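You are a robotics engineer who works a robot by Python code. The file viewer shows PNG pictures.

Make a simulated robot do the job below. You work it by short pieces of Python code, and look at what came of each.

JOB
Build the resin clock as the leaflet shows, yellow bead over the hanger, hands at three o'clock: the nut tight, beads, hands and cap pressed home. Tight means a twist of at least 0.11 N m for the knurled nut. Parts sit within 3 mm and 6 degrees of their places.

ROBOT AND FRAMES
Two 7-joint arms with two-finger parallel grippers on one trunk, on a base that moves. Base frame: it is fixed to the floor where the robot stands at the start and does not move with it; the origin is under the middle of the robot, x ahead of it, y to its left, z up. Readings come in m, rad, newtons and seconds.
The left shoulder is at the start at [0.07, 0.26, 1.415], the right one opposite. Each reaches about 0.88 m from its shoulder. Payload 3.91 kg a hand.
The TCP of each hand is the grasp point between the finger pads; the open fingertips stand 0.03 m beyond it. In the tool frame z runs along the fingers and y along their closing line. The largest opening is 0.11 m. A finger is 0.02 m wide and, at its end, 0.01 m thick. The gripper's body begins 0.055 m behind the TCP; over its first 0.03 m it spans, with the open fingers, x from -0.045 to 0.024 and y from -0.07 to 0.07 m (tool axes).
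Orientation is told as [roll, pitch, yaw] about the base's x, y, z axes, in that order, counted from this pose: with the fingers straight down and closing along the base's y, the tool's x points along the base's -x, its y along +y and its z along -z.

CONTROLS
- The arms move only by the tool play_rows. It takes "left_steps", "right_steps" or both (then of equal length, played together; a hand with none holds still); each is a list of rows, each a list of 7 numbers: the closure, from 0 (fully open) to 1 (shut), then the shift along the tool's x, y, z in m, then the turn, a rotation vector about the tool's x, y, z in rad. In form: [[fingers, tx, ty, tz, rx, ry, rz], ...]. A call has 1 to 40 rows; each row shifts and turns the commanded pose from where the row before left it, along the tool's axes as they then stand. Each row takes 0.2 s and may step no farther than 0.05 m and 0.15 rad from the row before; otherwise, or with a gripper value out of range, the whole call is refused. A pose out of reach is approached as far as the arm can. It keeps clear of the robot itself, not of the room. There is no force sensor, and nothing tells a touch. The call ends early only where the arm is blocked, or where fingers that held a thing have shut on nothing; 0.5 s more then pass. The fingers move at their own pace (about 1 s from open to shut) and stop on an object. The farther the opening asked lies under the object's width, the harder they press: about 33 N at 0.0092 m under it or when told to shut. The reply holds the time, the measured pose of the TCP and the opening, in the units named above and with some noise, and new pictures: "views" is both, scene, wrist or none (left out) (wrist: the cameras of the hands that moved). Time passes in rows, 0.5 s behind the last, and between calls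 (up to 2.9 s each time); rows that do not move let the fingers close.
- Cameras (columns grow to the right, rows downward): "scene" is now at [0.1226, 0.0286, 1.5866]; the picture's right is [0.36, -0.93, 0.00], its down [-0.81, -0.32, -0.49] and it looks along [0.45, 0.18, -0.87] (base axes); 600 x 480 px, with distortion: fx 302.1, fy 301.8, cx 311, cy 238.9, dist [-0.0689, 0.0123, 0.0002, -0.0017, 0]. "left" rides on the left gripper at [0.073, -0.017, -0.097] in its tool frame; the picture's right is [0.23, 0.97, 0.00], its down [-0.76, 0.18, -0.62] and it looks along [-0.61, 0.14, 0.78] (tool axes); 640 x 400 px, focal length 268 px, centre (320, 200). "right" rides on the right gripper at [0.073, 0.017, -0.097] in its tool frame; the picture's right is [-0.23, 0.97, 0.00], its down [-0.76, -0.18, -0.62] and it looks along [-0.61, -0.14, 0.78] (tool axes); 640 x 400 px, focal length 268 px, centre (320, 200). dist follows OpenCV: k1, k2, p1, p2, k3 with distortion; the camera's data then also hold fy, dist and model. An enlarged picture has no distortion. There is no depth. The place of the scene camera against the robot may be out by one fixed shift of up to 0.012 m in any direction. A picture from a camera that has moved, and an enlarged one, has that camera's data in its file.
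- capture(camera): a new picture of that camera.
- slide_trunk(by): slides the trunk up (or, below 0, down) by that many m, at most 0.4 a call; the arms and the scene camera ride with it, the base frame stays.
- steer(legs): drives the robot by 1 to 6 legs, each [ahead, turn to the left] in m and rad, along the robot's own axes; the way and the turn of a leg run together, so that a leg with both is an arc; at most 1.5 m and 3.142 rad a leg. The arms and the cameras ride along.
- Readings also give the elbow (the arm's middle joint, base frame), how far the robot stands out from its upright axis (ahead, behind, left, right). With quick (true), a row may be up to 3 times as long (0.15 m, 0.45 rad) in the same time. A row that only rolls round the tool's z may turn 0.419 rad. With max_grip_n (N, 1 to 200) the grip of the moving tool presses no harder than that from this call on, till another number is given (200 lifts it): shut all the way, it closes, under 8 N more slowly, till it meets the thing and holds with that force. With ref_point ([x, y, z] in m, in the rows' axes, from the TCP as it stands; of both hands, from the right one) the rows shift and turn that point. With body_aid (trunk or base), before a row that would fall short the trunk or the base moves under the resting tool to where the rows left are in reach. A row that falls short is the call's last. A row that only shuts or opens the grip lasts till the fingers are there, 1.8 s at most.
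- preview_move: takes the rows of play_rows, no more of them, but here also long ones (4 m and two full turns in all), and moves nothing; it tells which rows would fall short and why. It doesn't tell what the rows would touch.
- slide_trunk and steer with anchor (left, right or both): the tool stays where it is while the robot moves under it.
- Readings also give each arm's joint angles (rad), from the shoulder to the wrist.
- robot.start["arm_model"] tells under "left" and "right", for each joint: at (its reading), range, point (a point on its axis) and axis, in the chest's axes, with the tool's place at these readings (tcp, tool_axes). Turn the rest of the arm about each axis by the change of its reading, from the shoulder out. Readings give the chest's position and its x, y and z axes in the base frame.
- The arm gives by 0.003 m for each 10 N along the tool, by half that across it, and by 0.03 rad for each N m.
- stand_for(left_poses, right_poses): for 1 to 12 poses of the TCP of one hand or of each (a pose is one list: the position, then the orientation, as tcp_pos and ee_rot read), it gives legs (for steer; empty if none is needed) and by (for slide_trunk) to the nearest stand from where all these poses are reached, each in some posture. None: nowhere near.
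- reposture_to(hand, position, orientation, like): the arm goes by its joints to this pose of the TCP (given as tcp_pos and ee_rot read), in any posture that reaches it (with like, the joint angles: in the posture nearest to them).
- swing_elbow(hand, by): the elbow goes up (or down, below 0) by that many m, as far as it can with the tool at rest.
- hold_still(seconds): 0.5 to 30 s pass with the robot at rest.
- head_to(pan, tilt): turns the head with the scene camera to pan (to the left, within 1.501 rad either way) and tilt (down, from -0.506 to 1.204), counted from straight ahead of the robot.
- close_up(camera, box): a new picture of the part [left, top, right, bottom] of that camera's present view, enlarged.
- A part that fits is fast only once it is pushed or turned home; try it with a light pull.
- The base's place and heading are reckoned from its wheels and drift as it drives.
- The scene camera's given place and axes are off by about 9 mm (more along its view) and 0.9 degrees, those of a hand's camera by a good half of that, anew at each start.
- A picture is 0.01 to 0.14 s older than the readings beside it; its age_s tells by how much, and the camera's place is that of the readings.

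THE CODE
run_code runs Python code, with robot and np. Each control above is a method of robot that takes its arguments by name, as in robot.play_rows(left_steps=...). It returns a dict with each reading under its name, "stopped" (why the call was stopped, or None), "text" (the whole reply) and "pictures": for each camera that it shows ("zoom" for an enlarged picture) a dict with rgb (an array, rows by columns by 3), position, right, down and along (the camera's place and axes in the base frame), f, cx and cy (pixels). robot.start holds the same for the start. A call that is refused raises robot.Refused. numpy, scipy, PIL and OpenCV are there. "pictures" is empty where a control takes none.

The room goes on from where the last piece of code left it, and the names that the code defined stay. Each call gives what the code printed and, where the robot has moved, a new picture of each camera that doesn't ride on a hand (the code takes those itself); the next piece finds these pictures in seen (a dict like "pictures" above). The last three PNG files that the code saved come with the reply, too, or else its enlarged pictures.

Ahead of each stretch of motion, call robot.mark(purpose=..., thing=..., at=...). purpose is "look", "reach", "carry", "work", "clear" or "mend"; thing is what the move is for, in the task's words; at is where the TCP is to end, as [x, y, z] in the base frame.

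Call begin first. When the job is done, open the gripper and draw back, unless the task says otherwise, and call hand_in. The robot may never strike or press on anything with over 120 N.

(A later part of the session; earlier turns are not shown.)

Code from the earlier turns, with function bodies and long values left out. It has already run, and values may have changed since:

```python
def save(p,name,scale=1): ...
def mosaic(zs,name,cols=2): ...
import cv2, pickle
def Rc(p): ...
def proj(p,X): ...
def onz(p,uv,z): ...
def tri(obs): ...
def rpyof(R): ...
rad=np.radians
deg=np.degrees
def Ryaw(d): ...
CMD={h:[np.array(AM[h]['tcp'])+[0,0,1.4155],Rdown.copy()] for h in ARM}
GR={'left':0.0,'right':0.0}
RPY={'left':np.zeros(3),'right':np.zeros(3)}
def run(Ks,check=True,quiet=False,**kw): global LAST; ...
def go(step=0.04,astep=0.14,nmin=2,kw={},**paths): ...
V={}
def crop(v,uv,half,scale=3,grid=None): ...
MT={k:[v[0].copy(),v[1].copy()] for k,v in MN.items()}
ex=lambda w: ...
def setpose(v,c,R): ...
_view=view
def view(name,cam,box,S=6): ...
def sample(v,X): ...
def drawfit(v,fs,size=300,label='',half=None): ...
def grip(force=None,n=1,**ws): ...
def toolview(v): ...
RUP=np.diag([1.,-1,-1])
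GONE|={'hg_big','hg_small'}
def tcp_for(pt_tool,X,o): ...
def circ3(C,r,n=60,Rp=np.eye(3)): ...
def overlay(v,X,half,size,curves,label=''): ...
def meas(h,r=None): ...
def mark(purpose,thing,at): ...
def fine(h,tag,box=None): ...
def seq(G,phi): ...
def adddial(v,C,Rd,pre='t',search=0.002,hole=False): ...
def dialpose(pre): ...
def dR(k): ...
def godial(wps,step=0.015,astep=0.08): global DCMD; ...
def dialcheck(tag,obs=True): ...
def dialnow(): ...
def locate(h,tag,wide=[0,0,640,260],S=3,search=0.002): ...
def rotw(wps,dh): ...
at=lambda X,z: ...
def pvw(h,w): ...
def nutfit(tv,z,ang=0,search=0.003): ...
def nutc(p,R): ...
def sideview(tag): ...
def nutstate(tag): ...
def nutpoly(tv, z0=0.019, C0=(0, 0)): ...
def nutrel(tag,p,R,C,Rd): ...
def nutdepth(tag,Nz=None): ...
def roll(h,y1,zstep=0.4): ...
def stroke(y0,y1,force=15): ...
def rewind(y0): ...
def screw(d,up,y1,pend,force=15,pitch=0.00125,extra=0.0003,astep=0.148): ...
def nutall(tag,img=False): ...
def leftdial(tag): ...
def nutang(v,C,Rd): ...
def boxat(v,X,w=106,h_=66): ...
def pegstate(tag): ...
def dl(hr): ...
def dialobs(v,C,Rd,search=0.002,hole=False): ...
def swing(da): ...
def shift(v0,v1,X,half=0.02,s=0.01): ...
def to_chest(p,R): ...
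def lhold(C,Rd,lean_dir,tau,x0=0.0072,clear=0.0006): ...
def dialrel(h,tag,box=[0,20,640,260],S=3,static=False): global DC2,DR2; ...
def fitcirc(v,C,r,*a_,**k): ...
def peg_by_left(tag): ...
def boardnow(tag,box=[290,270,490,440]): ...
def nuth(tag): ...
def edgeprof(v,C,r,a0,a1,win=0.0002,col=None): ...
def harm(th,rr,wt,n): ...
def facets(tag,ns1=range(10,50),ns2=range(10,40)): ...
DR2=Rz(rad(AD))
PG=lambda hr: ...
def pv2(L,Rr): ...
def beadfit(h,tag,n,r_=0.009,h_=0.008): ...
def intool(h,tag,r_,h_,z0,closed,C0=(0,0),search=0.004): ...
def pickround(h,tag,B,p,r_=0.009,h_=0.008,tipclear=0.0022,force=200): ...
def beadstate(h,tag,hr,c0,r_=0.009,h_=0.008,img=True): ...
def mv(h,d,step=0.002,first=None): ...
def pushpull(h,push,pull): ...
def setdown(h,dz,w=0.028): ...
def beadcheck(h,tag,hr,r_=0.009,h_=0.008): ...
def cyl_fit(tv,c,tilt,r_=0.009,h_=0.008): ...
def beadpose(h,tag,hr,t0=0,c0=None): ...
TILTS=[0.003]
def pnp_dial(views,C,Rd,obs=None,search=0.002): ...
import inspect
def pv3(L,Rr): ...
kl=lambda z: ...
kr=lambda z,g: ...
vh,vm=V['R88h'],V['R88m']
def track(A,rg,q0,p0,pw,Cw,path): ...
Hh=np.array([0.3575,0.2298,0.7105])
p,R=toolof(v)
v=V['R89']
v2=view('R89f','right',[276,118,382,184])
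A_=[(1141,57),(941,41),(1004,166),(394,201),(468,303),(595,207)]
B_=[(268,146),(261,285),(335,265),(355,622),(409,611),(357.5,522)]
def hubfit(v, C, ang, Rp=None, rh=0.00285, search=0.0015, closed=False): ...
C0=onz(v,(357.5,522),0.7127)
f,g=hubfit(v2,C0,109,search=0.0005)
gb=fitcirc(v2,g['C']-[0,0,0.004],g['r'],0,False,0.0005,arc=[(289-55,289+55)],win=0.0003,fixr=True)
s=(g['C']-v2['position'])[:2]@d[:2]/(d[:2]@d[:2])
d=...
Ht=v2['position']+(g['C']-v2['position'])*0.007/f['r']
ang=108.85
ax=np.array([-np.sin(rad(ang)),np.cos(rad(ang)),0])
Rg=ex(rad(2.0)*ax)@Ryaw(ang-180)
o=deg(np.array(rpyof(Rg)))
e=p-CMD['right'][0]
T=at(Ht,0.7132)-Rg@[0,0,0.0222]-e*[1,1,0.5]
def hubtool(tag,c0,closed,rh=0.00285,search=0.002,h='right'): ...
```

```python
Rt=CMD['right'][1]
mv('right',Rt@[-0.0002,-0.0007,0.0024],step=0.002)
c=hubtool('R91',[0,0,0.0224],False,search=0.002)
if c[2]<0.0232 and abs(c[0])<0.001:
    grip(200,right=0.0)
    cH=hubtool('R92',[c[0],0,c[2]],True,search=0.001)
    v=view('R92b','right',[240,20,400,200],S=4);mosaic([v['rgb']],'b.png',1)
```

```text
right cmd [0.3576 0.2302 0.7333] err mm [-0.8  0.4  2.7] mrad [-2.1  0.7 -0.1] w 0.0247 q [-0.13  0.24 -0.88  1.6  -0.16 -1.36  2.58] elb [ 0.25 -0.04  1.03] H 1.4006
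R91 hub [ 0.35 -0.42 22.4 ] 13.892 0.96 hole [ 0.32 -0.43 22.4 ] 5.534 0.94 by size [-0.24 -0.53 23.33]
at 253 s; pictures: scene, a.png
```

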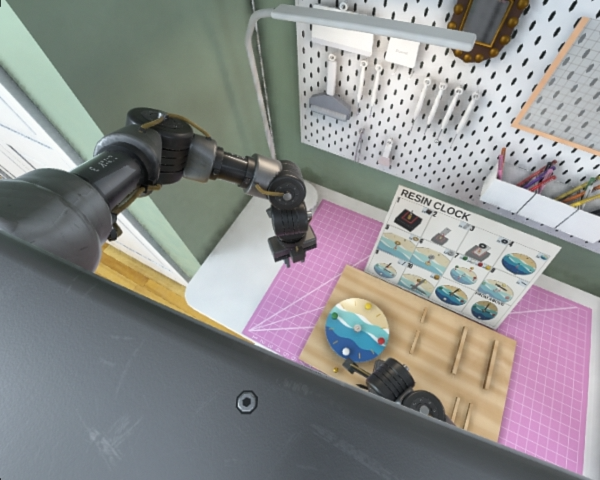

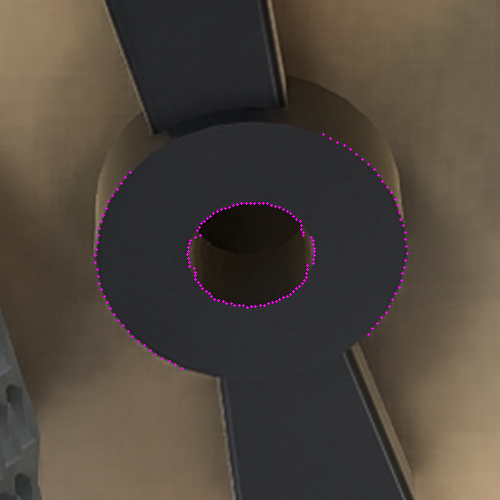

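```python
pp=CMD['right'][0]+Rt@[0,-0.0003,0.0006]
run({'right':np.array([np.r_[pp,RPY['right'],GR['right']],np.r_[pp,RPY['right'],1.0]])},max_grip_n=200)
cH=hubtool('R92',[0,0,0.0224],True,search=0.0015)
v=view('R92b','right',[240,20,400,200],S=4);mosaic([v['rgb']],'b.png',1)
```

```text
right cmd [0.3574 0.2301 0.7327] err mm [-0.9  0.6  3.6] mrad [-0.4  0.4  1.5] w 0.0128 q [-0.13  0.24 -0.88  1.6  -0.16 -1.36  2.58] elb [ 0.25 -0.04  1.03] H 1.4011
R92 hub [ 0.56  0.13 22.4 ] 13.831 0.95 hole [ 0.54  0.14 22.4 ] 5.564 0.94 by size [-0.36 -0.03 23.85]
at 254 s; pictures: scene, a.png, b.png
```

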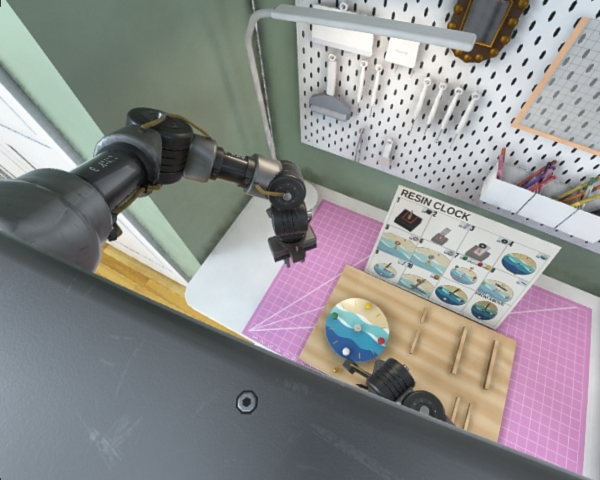

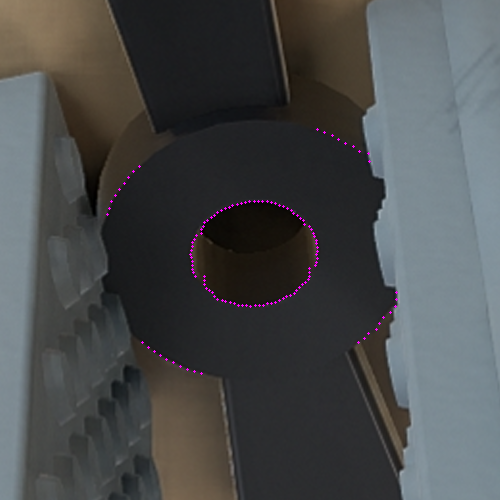

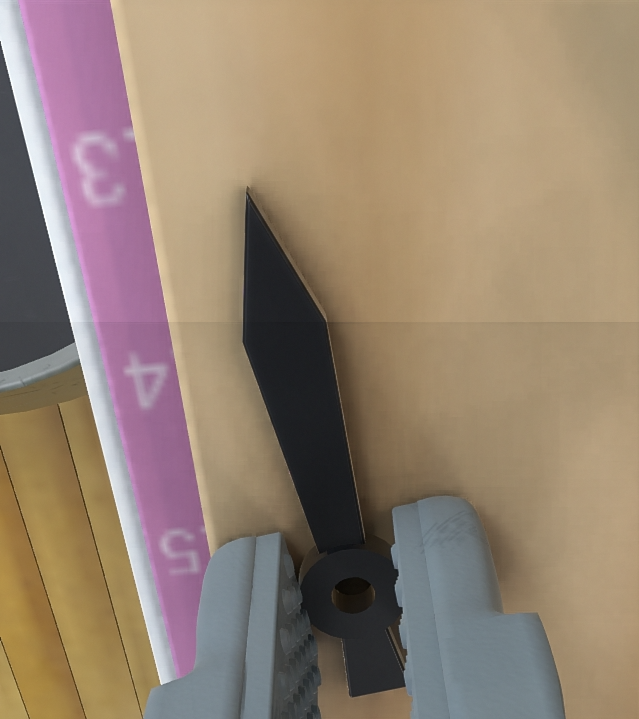

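```python
cH=np.array([0.00005,0.00005,0.0232])
tv=toolview(V['R92b']);X=onz(tv,(248,187),cH[2]+0.00225);print(X-cH,deg(np.arctan2((X-cH)[1],(X-cH)[0])))
aH=deg(np.arctan2((X-cH)[1],(X-cH)[0]))
dang=deg(np.arctan2(DR2[1,0],DR2[0,0]));yh=dang+0.7+90+aH
SH=np.array([0.4583,0.3538,0.7596])
T=tcp_for(cH+[0,0,0.0045],SH+[0,0,0.004],yh);pp=CMD['right'][0].copy()
print(yh,deg(np.arctan2(*(Ryaw(yh)@(X-cH))[1::-1])))
wp=[(at(pp,0.762),[0,-2,-66],None),([0.39,0.27,0.797],[0,-1,10],None),(at(T-[0.006,0.008,0],0.802),yh-3,None),(T,yh,None)]
mark('carry','hour hand',at(T,0.773));GONE.add('hour_hub')
go(right=wp)
p,R,C,Rd=dialrel('right','R93');c=hubtool('R93',cH,True,search=0.0006)
print('hub base - pin top',1000*(p+R@(cH+[0,0,0.0045])-(C+Rd@[-0.00025,0,0.0236])))
mosaic([V['R93w']['rgb']],'b.png',1)
```

```text
[ 0.0498 -0.0001  0.0023] -0.12080328198819339
98.87306585533372 -81.00613086267808
right cmd [0.4583 0.3539 0.7913] err mm [-1.2 -0.6  0.8] mrad [-0.7  5.6 -5.3] w 0.0127 q [ 0.26 -0.04 -0.7   1.28 -1.13 -1.41  0.38] elb [0.37 0.1  1.04] H 1.3995
R93 dial [0.4582 0.3537 0.736 ] [-0.0328  0.0063  8.2961] [[1, 2, 5, 7, 8, 11]] 0.9
R93 hub [ 0.07  0.01 23.2 ] 13.868 0.95 hole [ 0.    0.04 23.2 ] 5.712 0.77 by size [-0.67 -0.1  24.33]
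hub base - pin top [-0.8724 -0.3756  5.077 ]
at 262 s; pictures: scene, a.png, b.png
```

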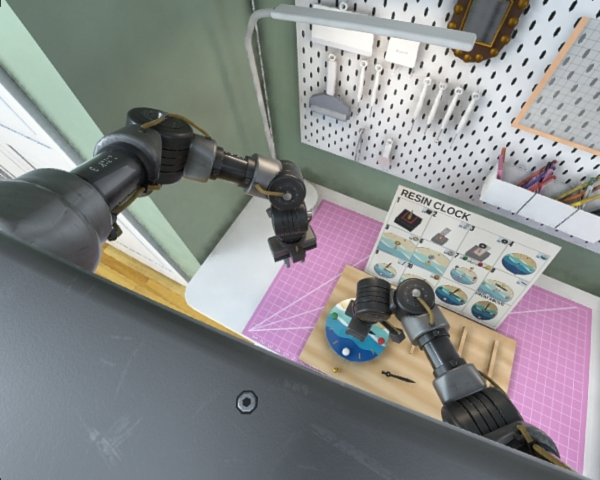

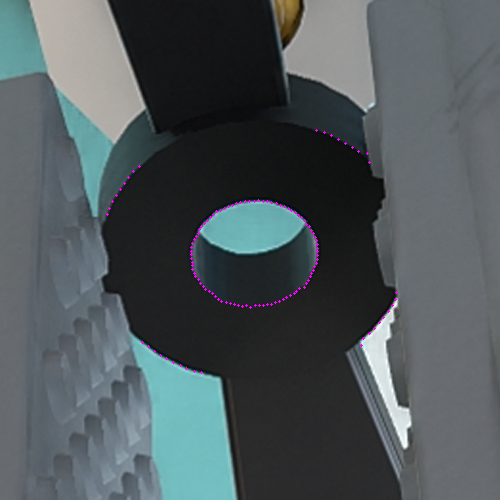

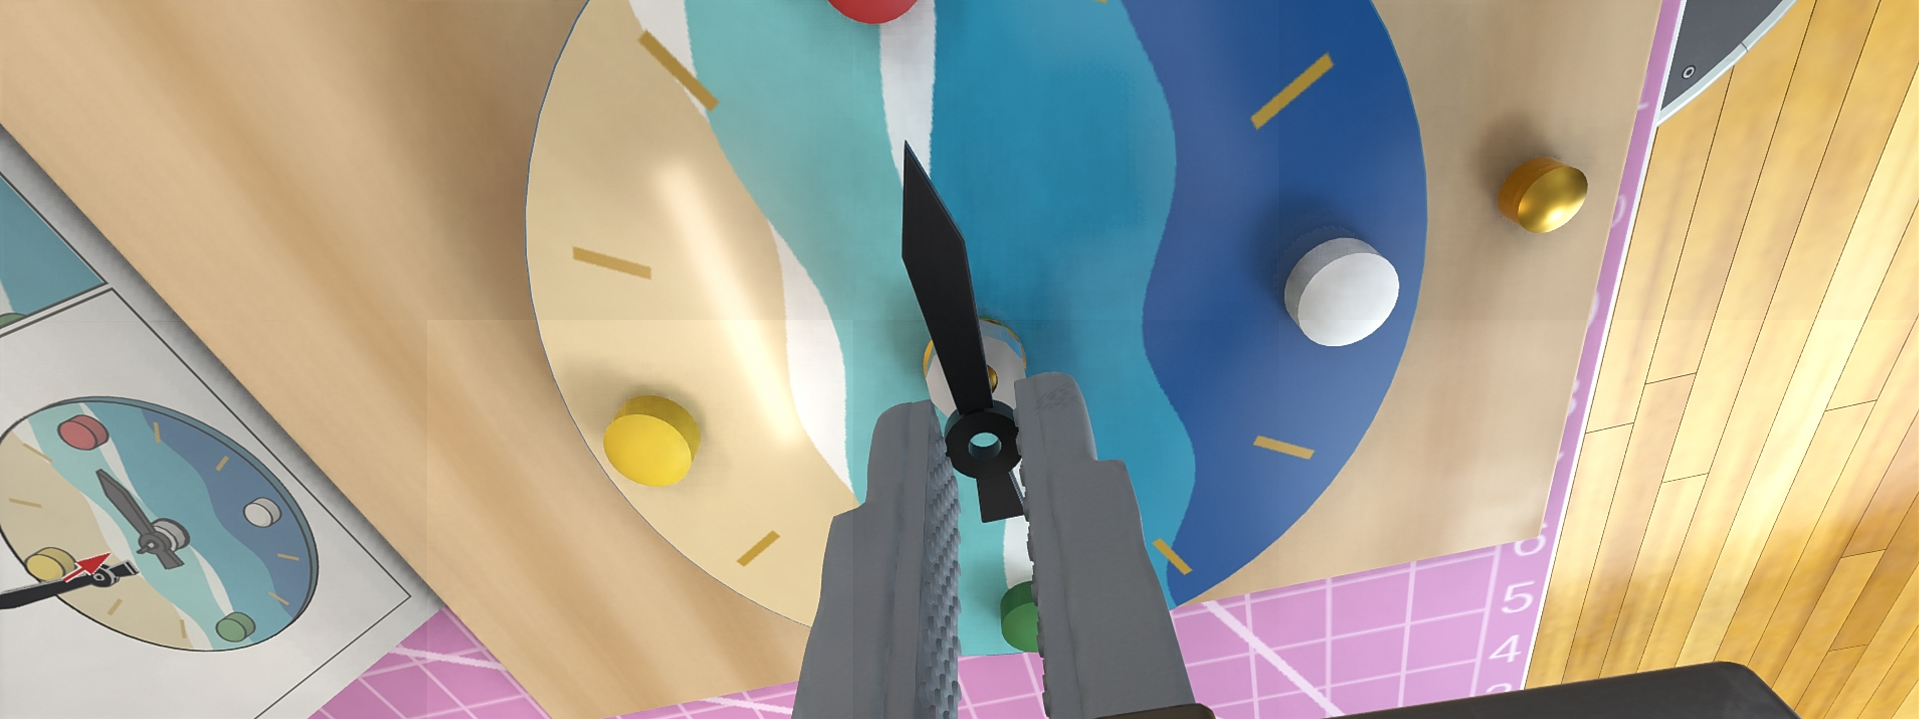

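```python
pp=CMD['right'][0].copy();d=np.array([0.0008,0.0002,-0.0086])
go(right=[(pp+[d[0],d[1],-0.003],yh+0.3,None),(pp+d,yh+0.3,None)],step=0.003)
def hubstate(tag,c0,rh=0.00285):
    p,R,C,Rd=dialrel('right',tag);c=hubtool(tag,c0,True,rh,search=0.0006)
    S_=C+Rd@[-0.00025,0,0.0236];e=p+R@(c0+[0,0,0.0045])-S_
    print('hub base - pin top',np.round(1000*e,2),'above dial',round(1000*e[2]+23.6,2),'tcp err',np.round(1000*(p-CMD['right'][0]),1))
    v=V[tag];mosaic([crop(v,proj(v,p+R@c0),100,3)['rgb'],overlay(v,p+R@c0,50,600,[circ3(S_,0.0012,24)])],'a.png');return e,p,R,C,Rd
e,p,R,C,Rd=hubstate('R94',cH)
```

```text
right cmd [0.4591 0.3541 0.7827] err mm [-1.   1.   1.4] mrad [ 0.5  5.7 -2.1] w 0.0127 q [ 0.28 -0.02 -0.76  1.25 -1.08 -1.37  0.36] elb [0.37 0.1  1.04] H 1.3995
R94 dial [0.4588 0.3542 0.7358] [0.0047 0.0264 8.3018] [[1, 2, 5, 7, 8, 11]] 0.7
R94 hub [ 0.08  0.01 23.2 ] 13.872 0.97 hole [ 0.01  0.04 23.2 ] 5.71 0.7 by size [-0.64 -0.1  24.3 ]
hub base - pin top [-0.42  0.79 -2.92] above dial 20.68 tcp err [-0.8  0.9  1.5]
at 263 s; pictures: scene, a.png
```

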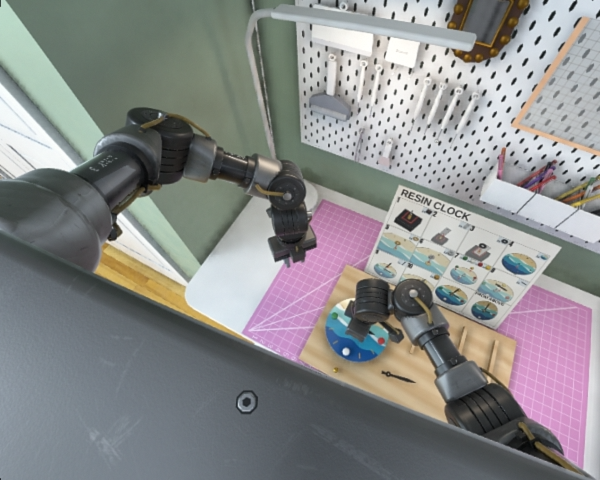

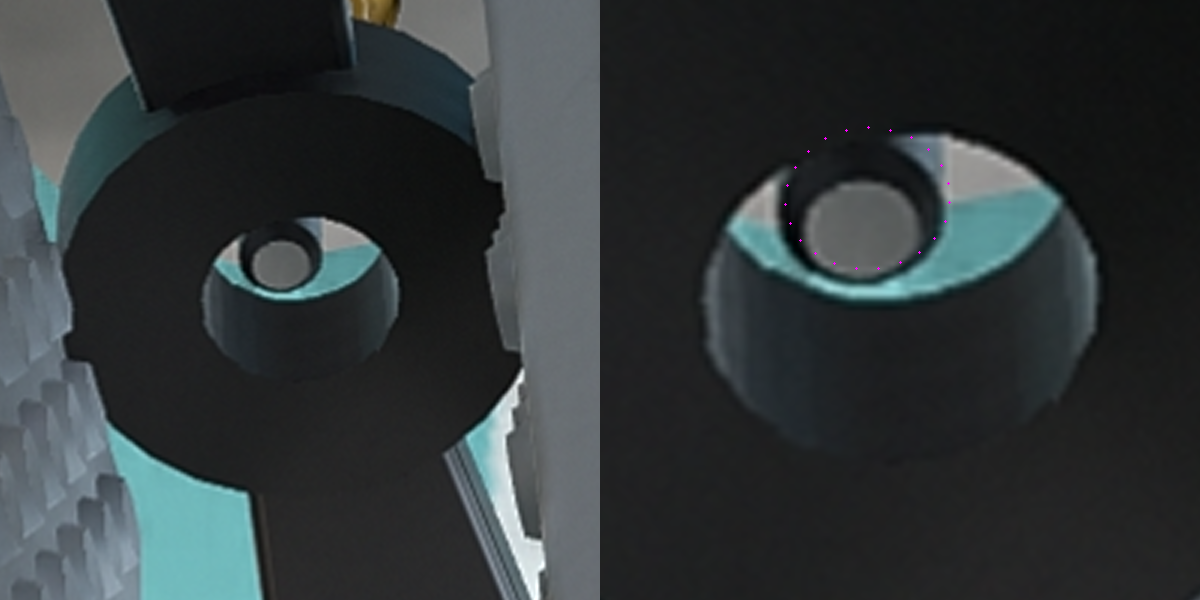

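```python
mv('right',[0.0005,-0.0007,-0.0055],step=0.0025,first=-0.0012)
e,p,R,C,Rd=hubstate('R95',cH)
```

```text
right cmd [0.4596 0.3534 0.7772] err mm [-0.5 -0.7  0.3] mrad [-0.3  5.6 -1.4] w 0.0127 q [ 0.29 -0.01 -0.79  1.24 -1.04 -1.34  0.35] elb [0.38 0.1  1.04] H 1.3995
R95 dial [0.4588 0.3539 0.7361] [-0.0102 -0.0211  8.3087] [[1, 2, 5, 7, 8, 11]] 0.6
R95 hub [ 0.08  0.01 23.2 ] 13.876 0.97 hole [ 0.02  0.04 23.2 ] 5.701 0.82 by size [-0.62 -0.09 24.27]
hub base - pin top [ 0.4  -0.87 -9.53] above dial 14.07 tcp err [-0.6 -0.3  0.6]
at 264 s; pictures: scene, a.png
```

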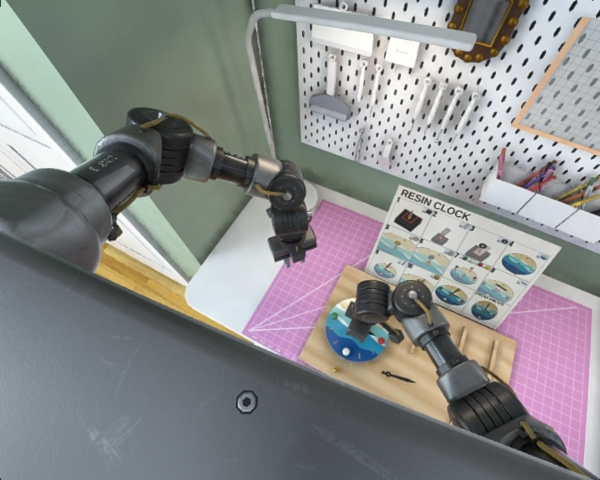

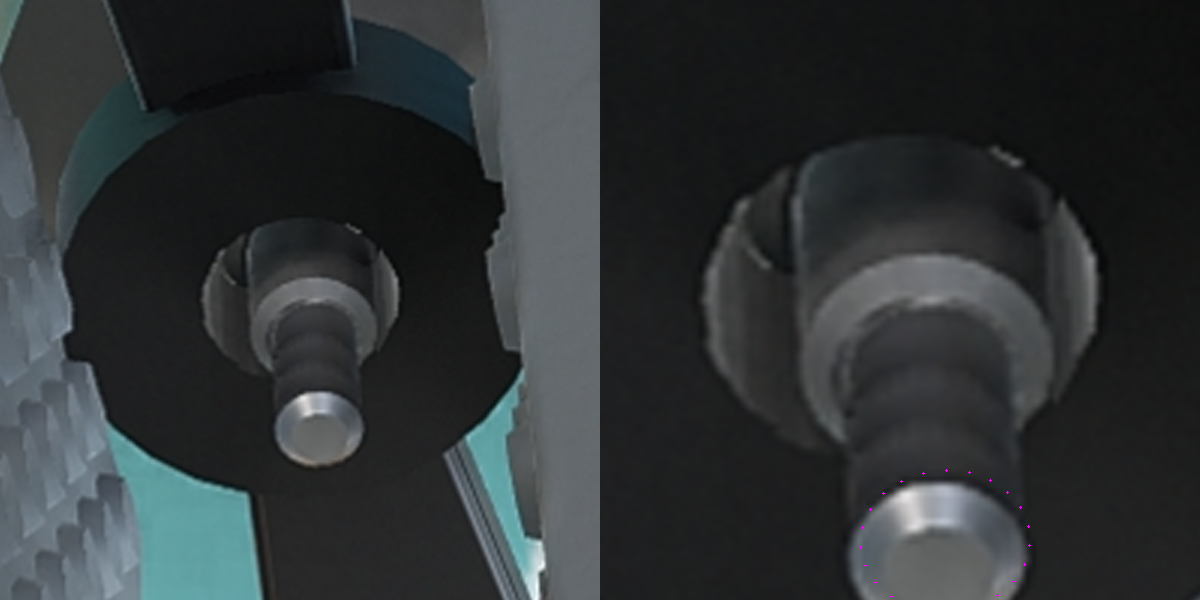

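```python
mv('right',[-0.00025,0.0008,-0.0005],step=0.0025)
e,p,R,C,Rd=hubstate('R96',cH)
```

```text
right cmd [0.4594 0.3542 0.7767] err mm [-1.6 -1.4  0.5] mrad [ 1.5  7.  -0.8] w 0.0127 q [ 0.29 -0.01 -0.79  1.24 -1.04 -1.33  0.35] elb [0.38 0.09 1.04] H 1.3995
R96 dial [0.458  0.3541 0.7358] [0.0352 0.0502 8.3719] [[1, 2, 5, 7, 8, 11]] 0.9
R96 hub [ 0.08  0.01 23.2 ] 13.877 0.97 hole [ 0.04  0.04 23.2 ] 5.696 0.79 by size [-0.6  -0.09 24.26]
hub base - pin top [-0.07 -0.94 -9.59] above dial 14.01 tcp err [-1.5 -1.   0.9]
at 265 s; pictures: scene, a.png
```

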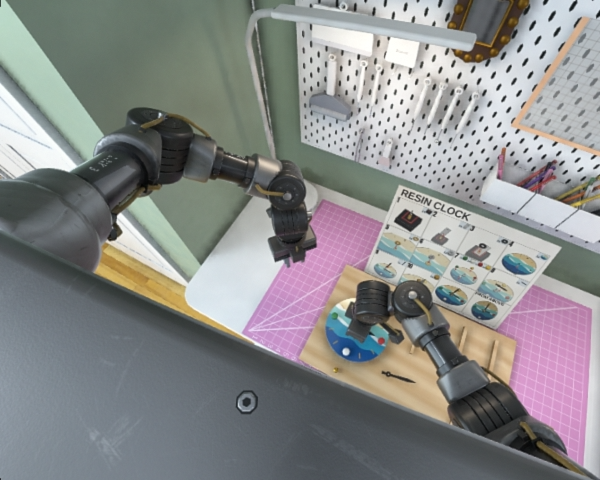

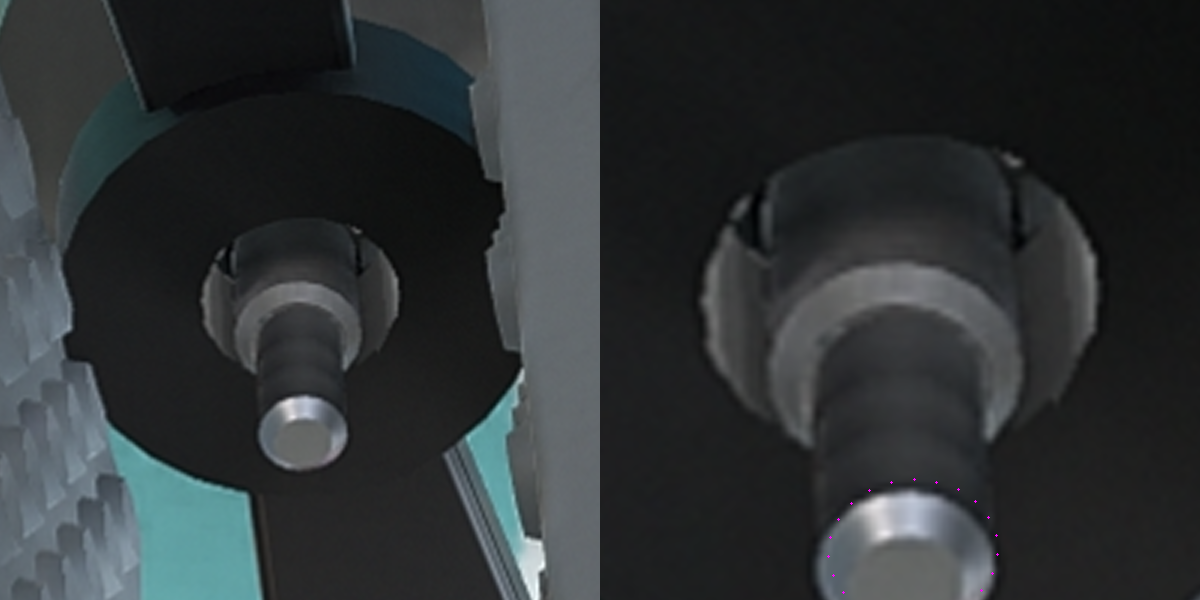

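```python
mv('right',[0.0,0.0008,0.0],step=0.0025)
e,p,R,C,Rd=hubstate('R97',cH)
```

```text
right cmd [0.4594 0.355  0.7767] err mm [-2.  -1.2  0.8] mrad [-0.1  6.5 -0.5] w 0.0127 q [ 0.29 -0.01 -0.79  1.24 -1.04 -1.34  0.35] elb [0.38 0.09 1.04] H 1.3995
R97 dial [0.4579 0.3536 0.7355] [-0.0154 -0.0011  8.3789] [[1, 2, 5, 7, 8, 11]] 0.6
R97 hub [ 0.08  0.01 23.2 ] 13.878 0.97 hole [ 0.05  0.04 23.2 ] 5.698 0.68 by size [-0.59 -0.09 24.25]
hub base - pin top [-0.45  0.31 -9.08] above dial 14.52 tcp err [-2.  -1.1  1. ]
at 266 s; pictures: scene, a.png
```

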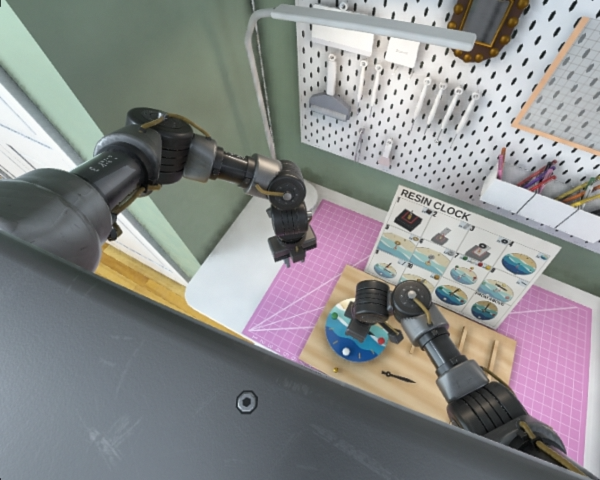

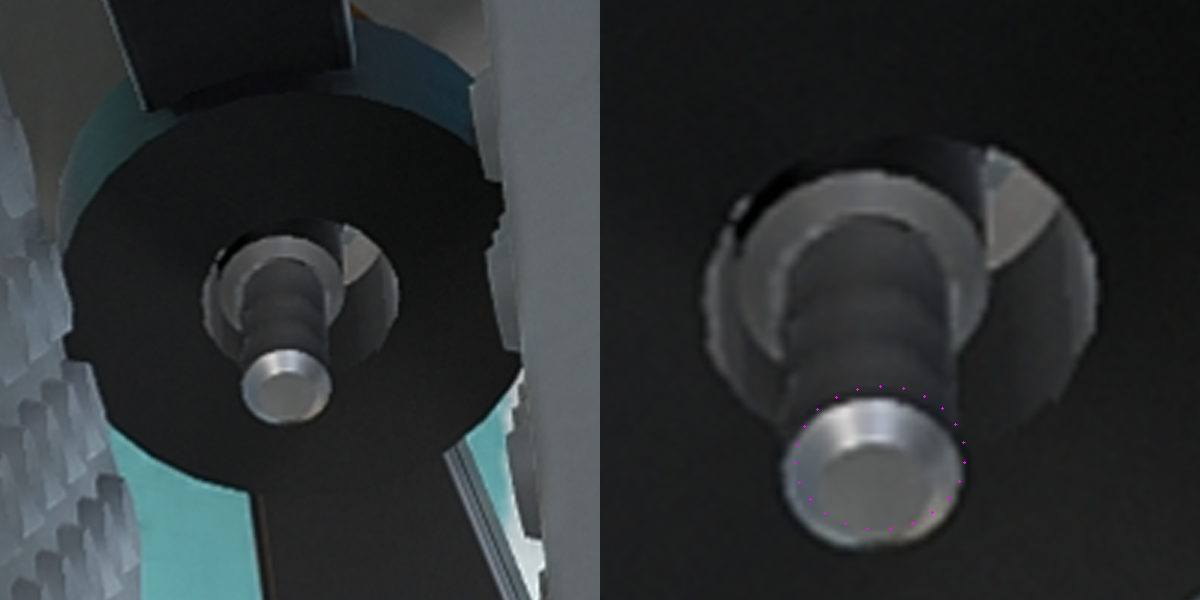

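```python
mark('work','hour hand',CMD['right'][0]-[0,0,0.004])
mv('right',[0.00045,-0.00035,-0.002],step=0.0012,first=-0.0004)
e,p,R,C,Rd=hubstate('R98',cH)
```

```text
right cmd [0.4598 0.3546 0.7747] err mm [-1.   0.1  1.1] mrad [ 0.2  6.4 -1.3] w 0.0127 q [ 0.3  -0.01 -0.8   1.23 -1.02 -1.32  0.34] elb [0.38 0.09 1.04] H 1.3995
R98 dial [0.4583 0.3542 0.736 ] [-0.002   0.0132  8.3596] [[1, 2, 5, 7, 8, 11]] 0.6
R98 hub [ 0.08  0.01 23.2 ] 13.884 0.97 hole [ 0.    0.03 23.2 ] 5.689 0.71 by size [-0.58 -0.09 24.2 ]
hub base - pin top [  0.49   0.47 -11.43] above dial 12.17 tcp err [-1.1  0.1  1.2]
at 267 s; pictures: scene, a.png
```

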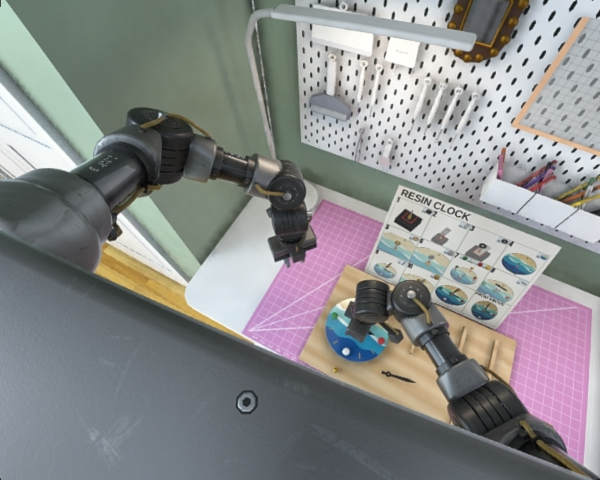

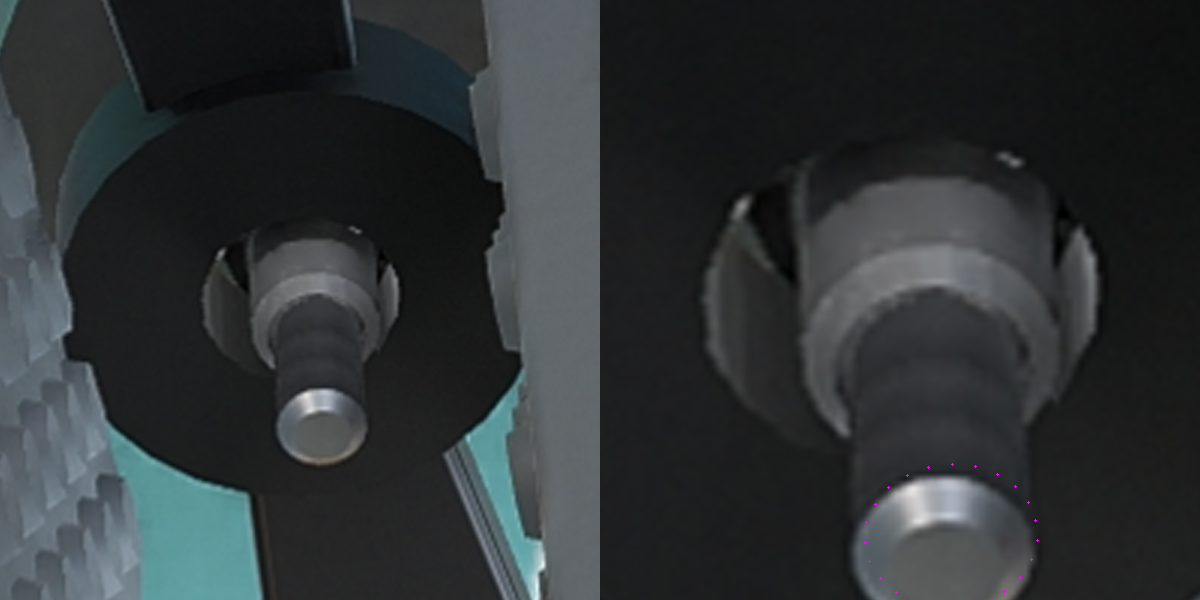

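```python
def leftlook(tag,X,half=70,sc=6):
    w=robot.capture(camera='left')['pictures']['left'];pl_,Rl_=meas('left');tm,Rm=MT[V['L63']['mount']];w=dict(w);setpose(w,pl_+Rl_@tm,Rl_@Rm)
    u=proj(w,X);box=[int(u[0]-53),int(u[1]-33),int(u[0]+53),int(u[1]+33)]
    vs=[view(tag,'left',box) for _ in range(3)];v=vs[-1];v['rgb']=np.mean([x['rgb'] for x in vs],0).astype(np.uint8)
    return v,crop(v,proj(v,X),half,sc),w
v,q,w=leftlook('L64',SH-[0,0,0.01]);mosaic([w['rgb'],q['rgb']],'a.png')
```

```text
at 267 s; pictures: a.png
```

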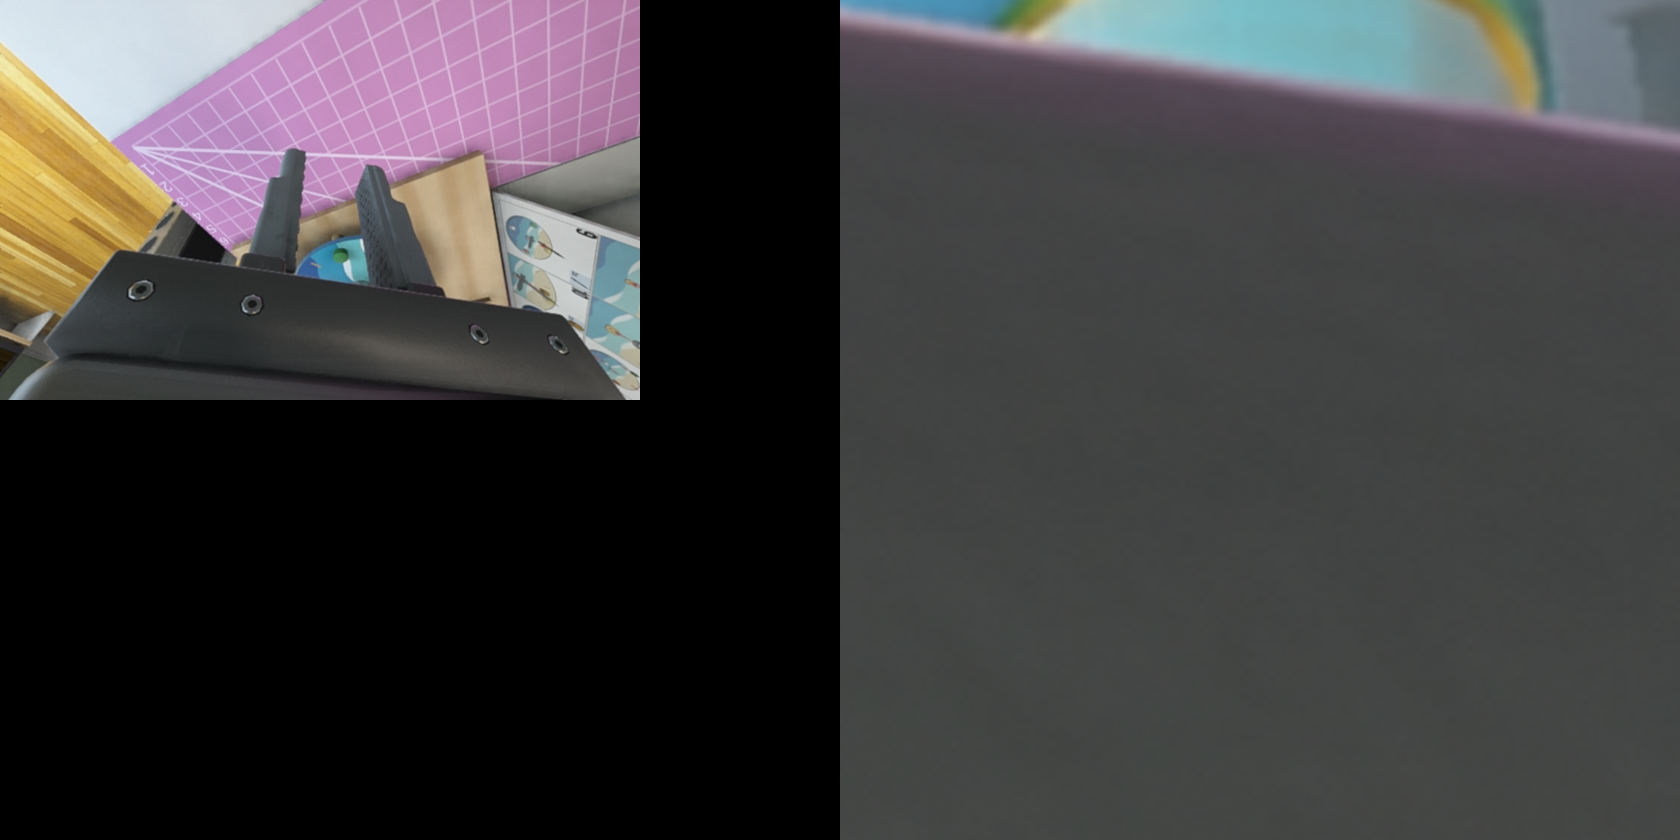

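```python
c_=[]
for k,v in V.items():
    if k[0] not in 'LR': continue
    for X in (SH,np.array([0.4531,0.353,0.7596])):
        u=proj(v,X-[0,0,0.008]);H_,W_=v['rgb'].shape[:2];d=X-v['position'];D=np.linalg.norm(d)
        m=0.008*v['f']/D
        if d@Rc(v)[:,2]>0 and m<u[0]<W_-m and m<u[1]<H_-m: c_.append((k,round(v['f']/D/1000,1),round(deg(np.arcsin(-d[2]/D)))));break
print(c_)
```

```text
[('L0', np.float64(4.4), 66), ('L1', np.float64(6.1), 59), ('L5', np.float64(10.2), 55), ('L5w', np.float64(5.1), 55), ('L6w', np.float64(5.6), 50), ('L9', np.float64(5.4), 69), ('L12w', np.float64(5.2), 56), ('L12', np.float64(10.5), 56), ('L13w', np.float64(5.8), 53), ('L13', np.float64(11.7), 53), ('L14w', np.float64(6.5), 48), ('L14', np.float64(13.0), 48), ('L19w', np.float64(4.2), 45), ('R19w', np.float64(3.9), 38), ('L20w', np.float64(4.5), 40), ('R20w', np.float64(4.1), 33), ('L20', np.float64(9.1), 40), ('L21', np.float64(9.6), 36), ('L24w', np.float64(5.3), 59), ('L24', np.float64(10.7), 59), ('L25w', np.float64(6.0), 55), ('L25', np.float64(11.9), 55), ('L26w', np.float64(6.0), 55), ('L26', np.float64(12.1), 55), ('L27w', np.float64(6.3), 52), ('L27', np.float64(12.7), 52), ('L28w', np.float64(3.8), 36), ('L28', np.float64(5.7), 36), ('R31w', np.float64(5.4), 61), ('R31', np.float64(10.9), 61), ('L31', np.float64(5.7), 36), ('R32w', np.float64(6.2), 56), ('R32', np.float64(12.4), 56), ('L32', np.float64(5.7), 36), ('R33w', np.float64(6.4), 55), ('R33', np.float64(12.7), 55), ('L33', np.float64(5.7), 36), ('R34w', np.float64(6.4), 55), ('R34', np.float64(12.8), 55), ('L34', np.float64(5.7), 36), ('R35w', np.float64(6.4), 55), ('R35', np.float64(12.9), 55), ('L35', np.float64(5.7), 36), ('R36w', np.float64(6.3), 53), ('R36', np.float64(12.5), 53), ('L36', np.float64(5.7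), 36), ('R37w', np.float64(6.3), 52), ('R37', np.float64(12.6), 52), ('L37w', np.float64(3.8), 36), ('R38w', np.float64(6.3), 53), ('R38', np.float64(12.5), 53), ('L38', np.float64(5.7), 36), ('R39w', np.float64(6.5), 55), ('R39', np.float64(13.0), 55), ('R40w', np.float64(6.2), 52), ('R40', np.float64(12.5), 53), ('L40', np.float64(5.7), 36), ('R41w', np.float64(6.5), 56), ('R41', np.float64(13.0), 56), ('R42w', np.float64(6.3), 53), ('R42', np.float64(12.7), 53), ('R43w', np.float64(6.3), 52), ('R43', np.float64(12.5), 52), ('R44w', np.float64(6.2), 52), ('R44', np.float64(12.4), 52), ('R45w', np.float64(6.2), 52), ('R45', np.float64(12.4), 52), ('R46w', np.float64(6.2), 52), ('R46', np.float64(12.5), 52), ('L46w', np.float64(3.8), 36), ('R47w', np.float64(6.3), 52), ('R47', np.float64(12.5), 52), ('L47w', np.float64(3.8), 36), ('R48w', np.float64(6.3), 52), ('R48', np.float64(12.5), 52), ('L48w', np.float64(3.8), 36), ('R49w', np.float64(5.7), 46), ('R49', np.float64(11.4), 46), ('R50w', np.float64(5.7), 45), ('R50', np.float64(11.4), 45), ('L50w', np.float64(3.8), 36), ('R51w', np.float64(6.2), 54), ('R51', np.float64(12.5), 54), ('R52w', np.float64(6.4), 53), ('R52', np.float64(12.7), 53), ('L52w', np.float64(3.9), 19), ('R54w', np.float64(6.3), 53), ('R54', np.float64(12.6), 53), ('R55w', np.float64(6.4), 54), ('R55', np.float64(12.7), 54), ('R56w', np.float64(6.3), 53), ('R56', np.float64(12.7), 53), ('R57w', np.float64(6.4), 54), ('R57', np.float64(12.7), 54), ('R58w', np.float64(6.4), 53), ('R58', np.float64(12.8), 53), ('R58_0', np.float64(12.8), 53), ('R58_1', np.float64(12.8), 53), ('R58_2', np.float64(12.8), 53), ('R58_3', np.float64(12.8), 53), ('R58_4', np.float64(12.8), 53), ('R93w', np.float64(5.4), 59), ('R93', np.float64(10.8), 59), ('R94w', np.float64(5.7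), 58), ('R94', np.float64(11.4), 58), ('R95w', np.float64(5.9), 56), ('R95', np.float64(11.7), 56), ('R96w', np.float64(5.9), 56), ('R96', np.float64(11.7), 56), ('R97w', np.float64(5.9), 57), ('R97', np.float64(11.8), 57), ('R98w', np.float64(6.0), 56), ('R98', np.float64(11.9), 56), ('L64', np.float64(4.4), 31)]
at 267 s; pictures: none, as the robot has not moved
```

```python
def upright(v,S_,z0,z1,half=0.008,res=3.5e-5):
    d=S_-v['position'];d[2]=0;d/=np.linalg.norm(d);s=np.array([d[1],-d[0],0])
    zs=np.arange(z1,z0,-res);xs=np.arange(-half,half,res)
    X=at(S_,0)+zs[:,None,None]*np.array([0,0,1.])+xs[None,:,None]*s
    im=np.clip(sample(v,X),0,255).astype(np.uint8).copy()
    for k in range(int(np.ceil((z0-S_[2])*1000+23.6)),int((z1-S_[2])*1000+23.6)+1):
        y=int((z1-(S_[2]-0.0236+k/1000))/res);cv2.line(im,(0,y),(25 if k%2==0 else 12,y),(255,0,0),1)
        if k%2==0: cv2.putText(im,str(k),(27,y+4),0,0.45,(255,0,0),1)
    return im
ims=[]
for k,S0 in (('L21',[0.4531,0.353,0.7596]),('L20',[0.4531,0.353,0.7596]),('L52w',[0.4576,0.3541,0.7596]),('R58',[0.4576,0.3541,0.7596])):
    v=V[k];S0=np.array(S0);d=S0-v['position'];a_=deg(np.arctan2(d[1],d[0]))
    ims.append(upright(v,S0,0.738,0.763))
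mosaic(ims,'a.png',4)
```

```text
at 267 s; pictures: a.png
```

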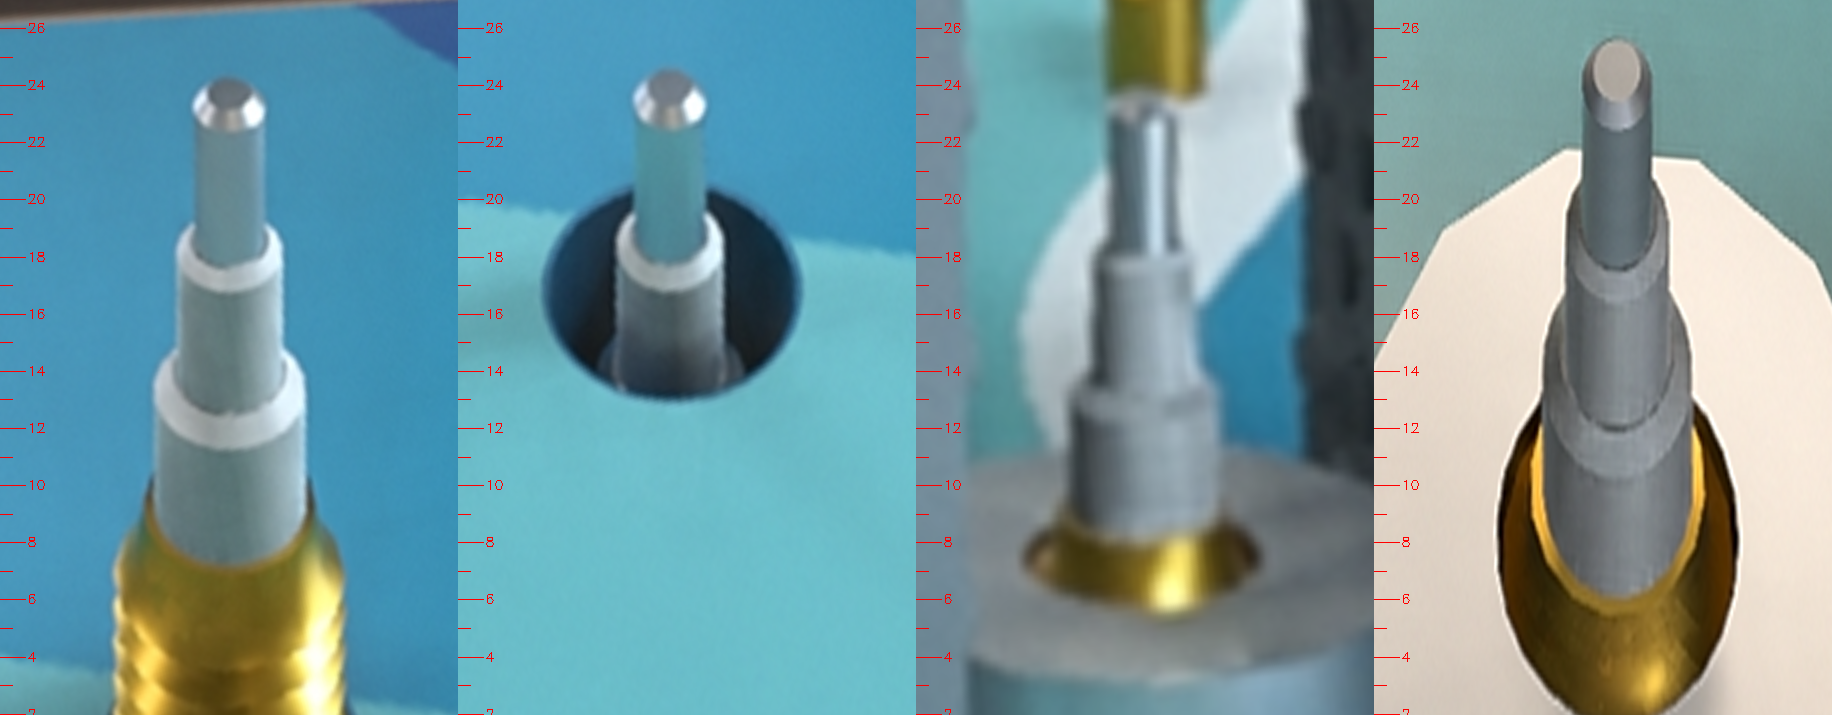

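```python
mv('right',[-0.00035,-0.0004,-0.0062],step=0.0018,first=-0.0012)
e,p,R,C,Rd=hubstate('R99',cH)
v=view('R99b','right',[240,20,400,200],S=4);mosaic([v['rgb']],'b.png',1)
```

```text
right cmd [0.4595 0.3542 0.7685] err mm [-0.1  0.3  4.7] mrad [1.3 6.9 0.5] w 0.0127 q [ 0.3  -0.   -0.82  1.21 -1.   -1.31  0.34] elb [0.38 0.09 1.04] H 1.4006
R99 dial [0.4592 0.3542 0.7363] [-0.0536  0.0154  8.4074] [[1, 2, 5, 7, 8, 11]] 0.7
R99 hub [ 0.09  0.02 23.2 ] 13.926 0.97 hole [ 0.02  0.03 23.2 ] 5.714 0.74 by size [-0.34 -0.05 23.84]
hub base - pin top [  0.05   0.44 -14.22] above dial 9.38 tcp err [-0.2  0.4  4.9]
at 268 s; pictures: scene, a.png, b.png
```

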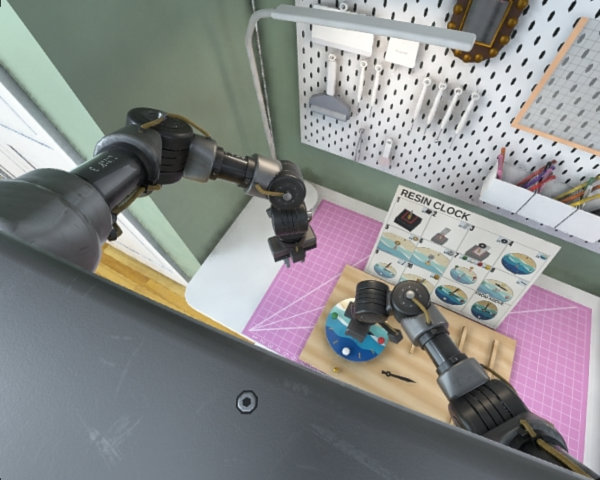

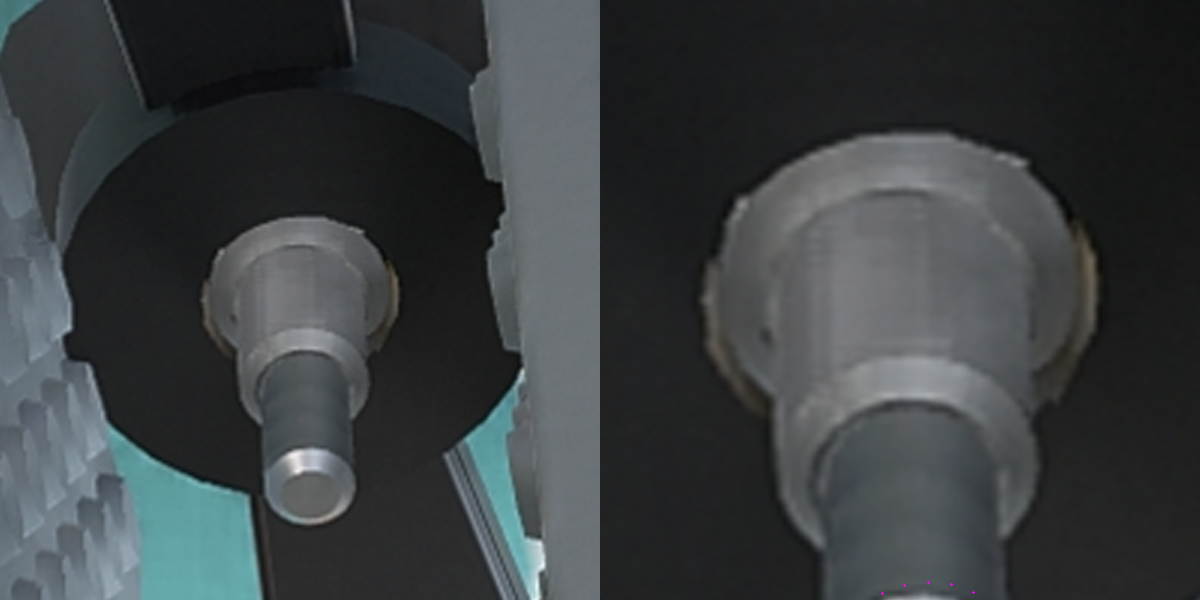

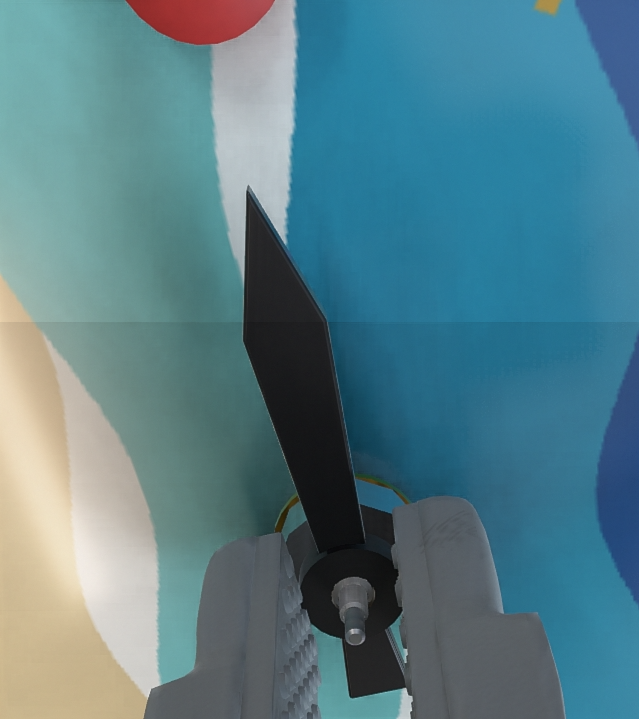

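```python
pushpull('right',0.0008,0.0065)
TILTS[0]=0.02
e,p,R,C,Rd=hubstate('R100',cH)
```

```text
right cmd [0.4595 0.3542 0.775 ] err mm [-1.4 -1.  -0. ] mrad [ 0.1  6.3 -1. ] w 0.0127 q [ 0.29 -0.01 -0.8   1.23 -1.02 -1.32  0.34] elb [0.38 0.09 1.04] H 1.3999
R100 dial [0.4581 0.3533 0.738 ] [-0.5989 -0.1446  8.4275] [[1, 2, 5, 7, 8, 11]] 0.7
R100 hub [ 0.09  0.   23.2 ] 13.945 0.97 hole [ 0.04  0.03 23.2 ] 5.72 0.7 by size [-0.23 -0.04 23.67]
hub base - pin top [  0.1    0.3  -14.21] above dial 9.39 tcp err [-1.4 -0.4  0.1]
at 270 s; pictures: scene, a.png
```

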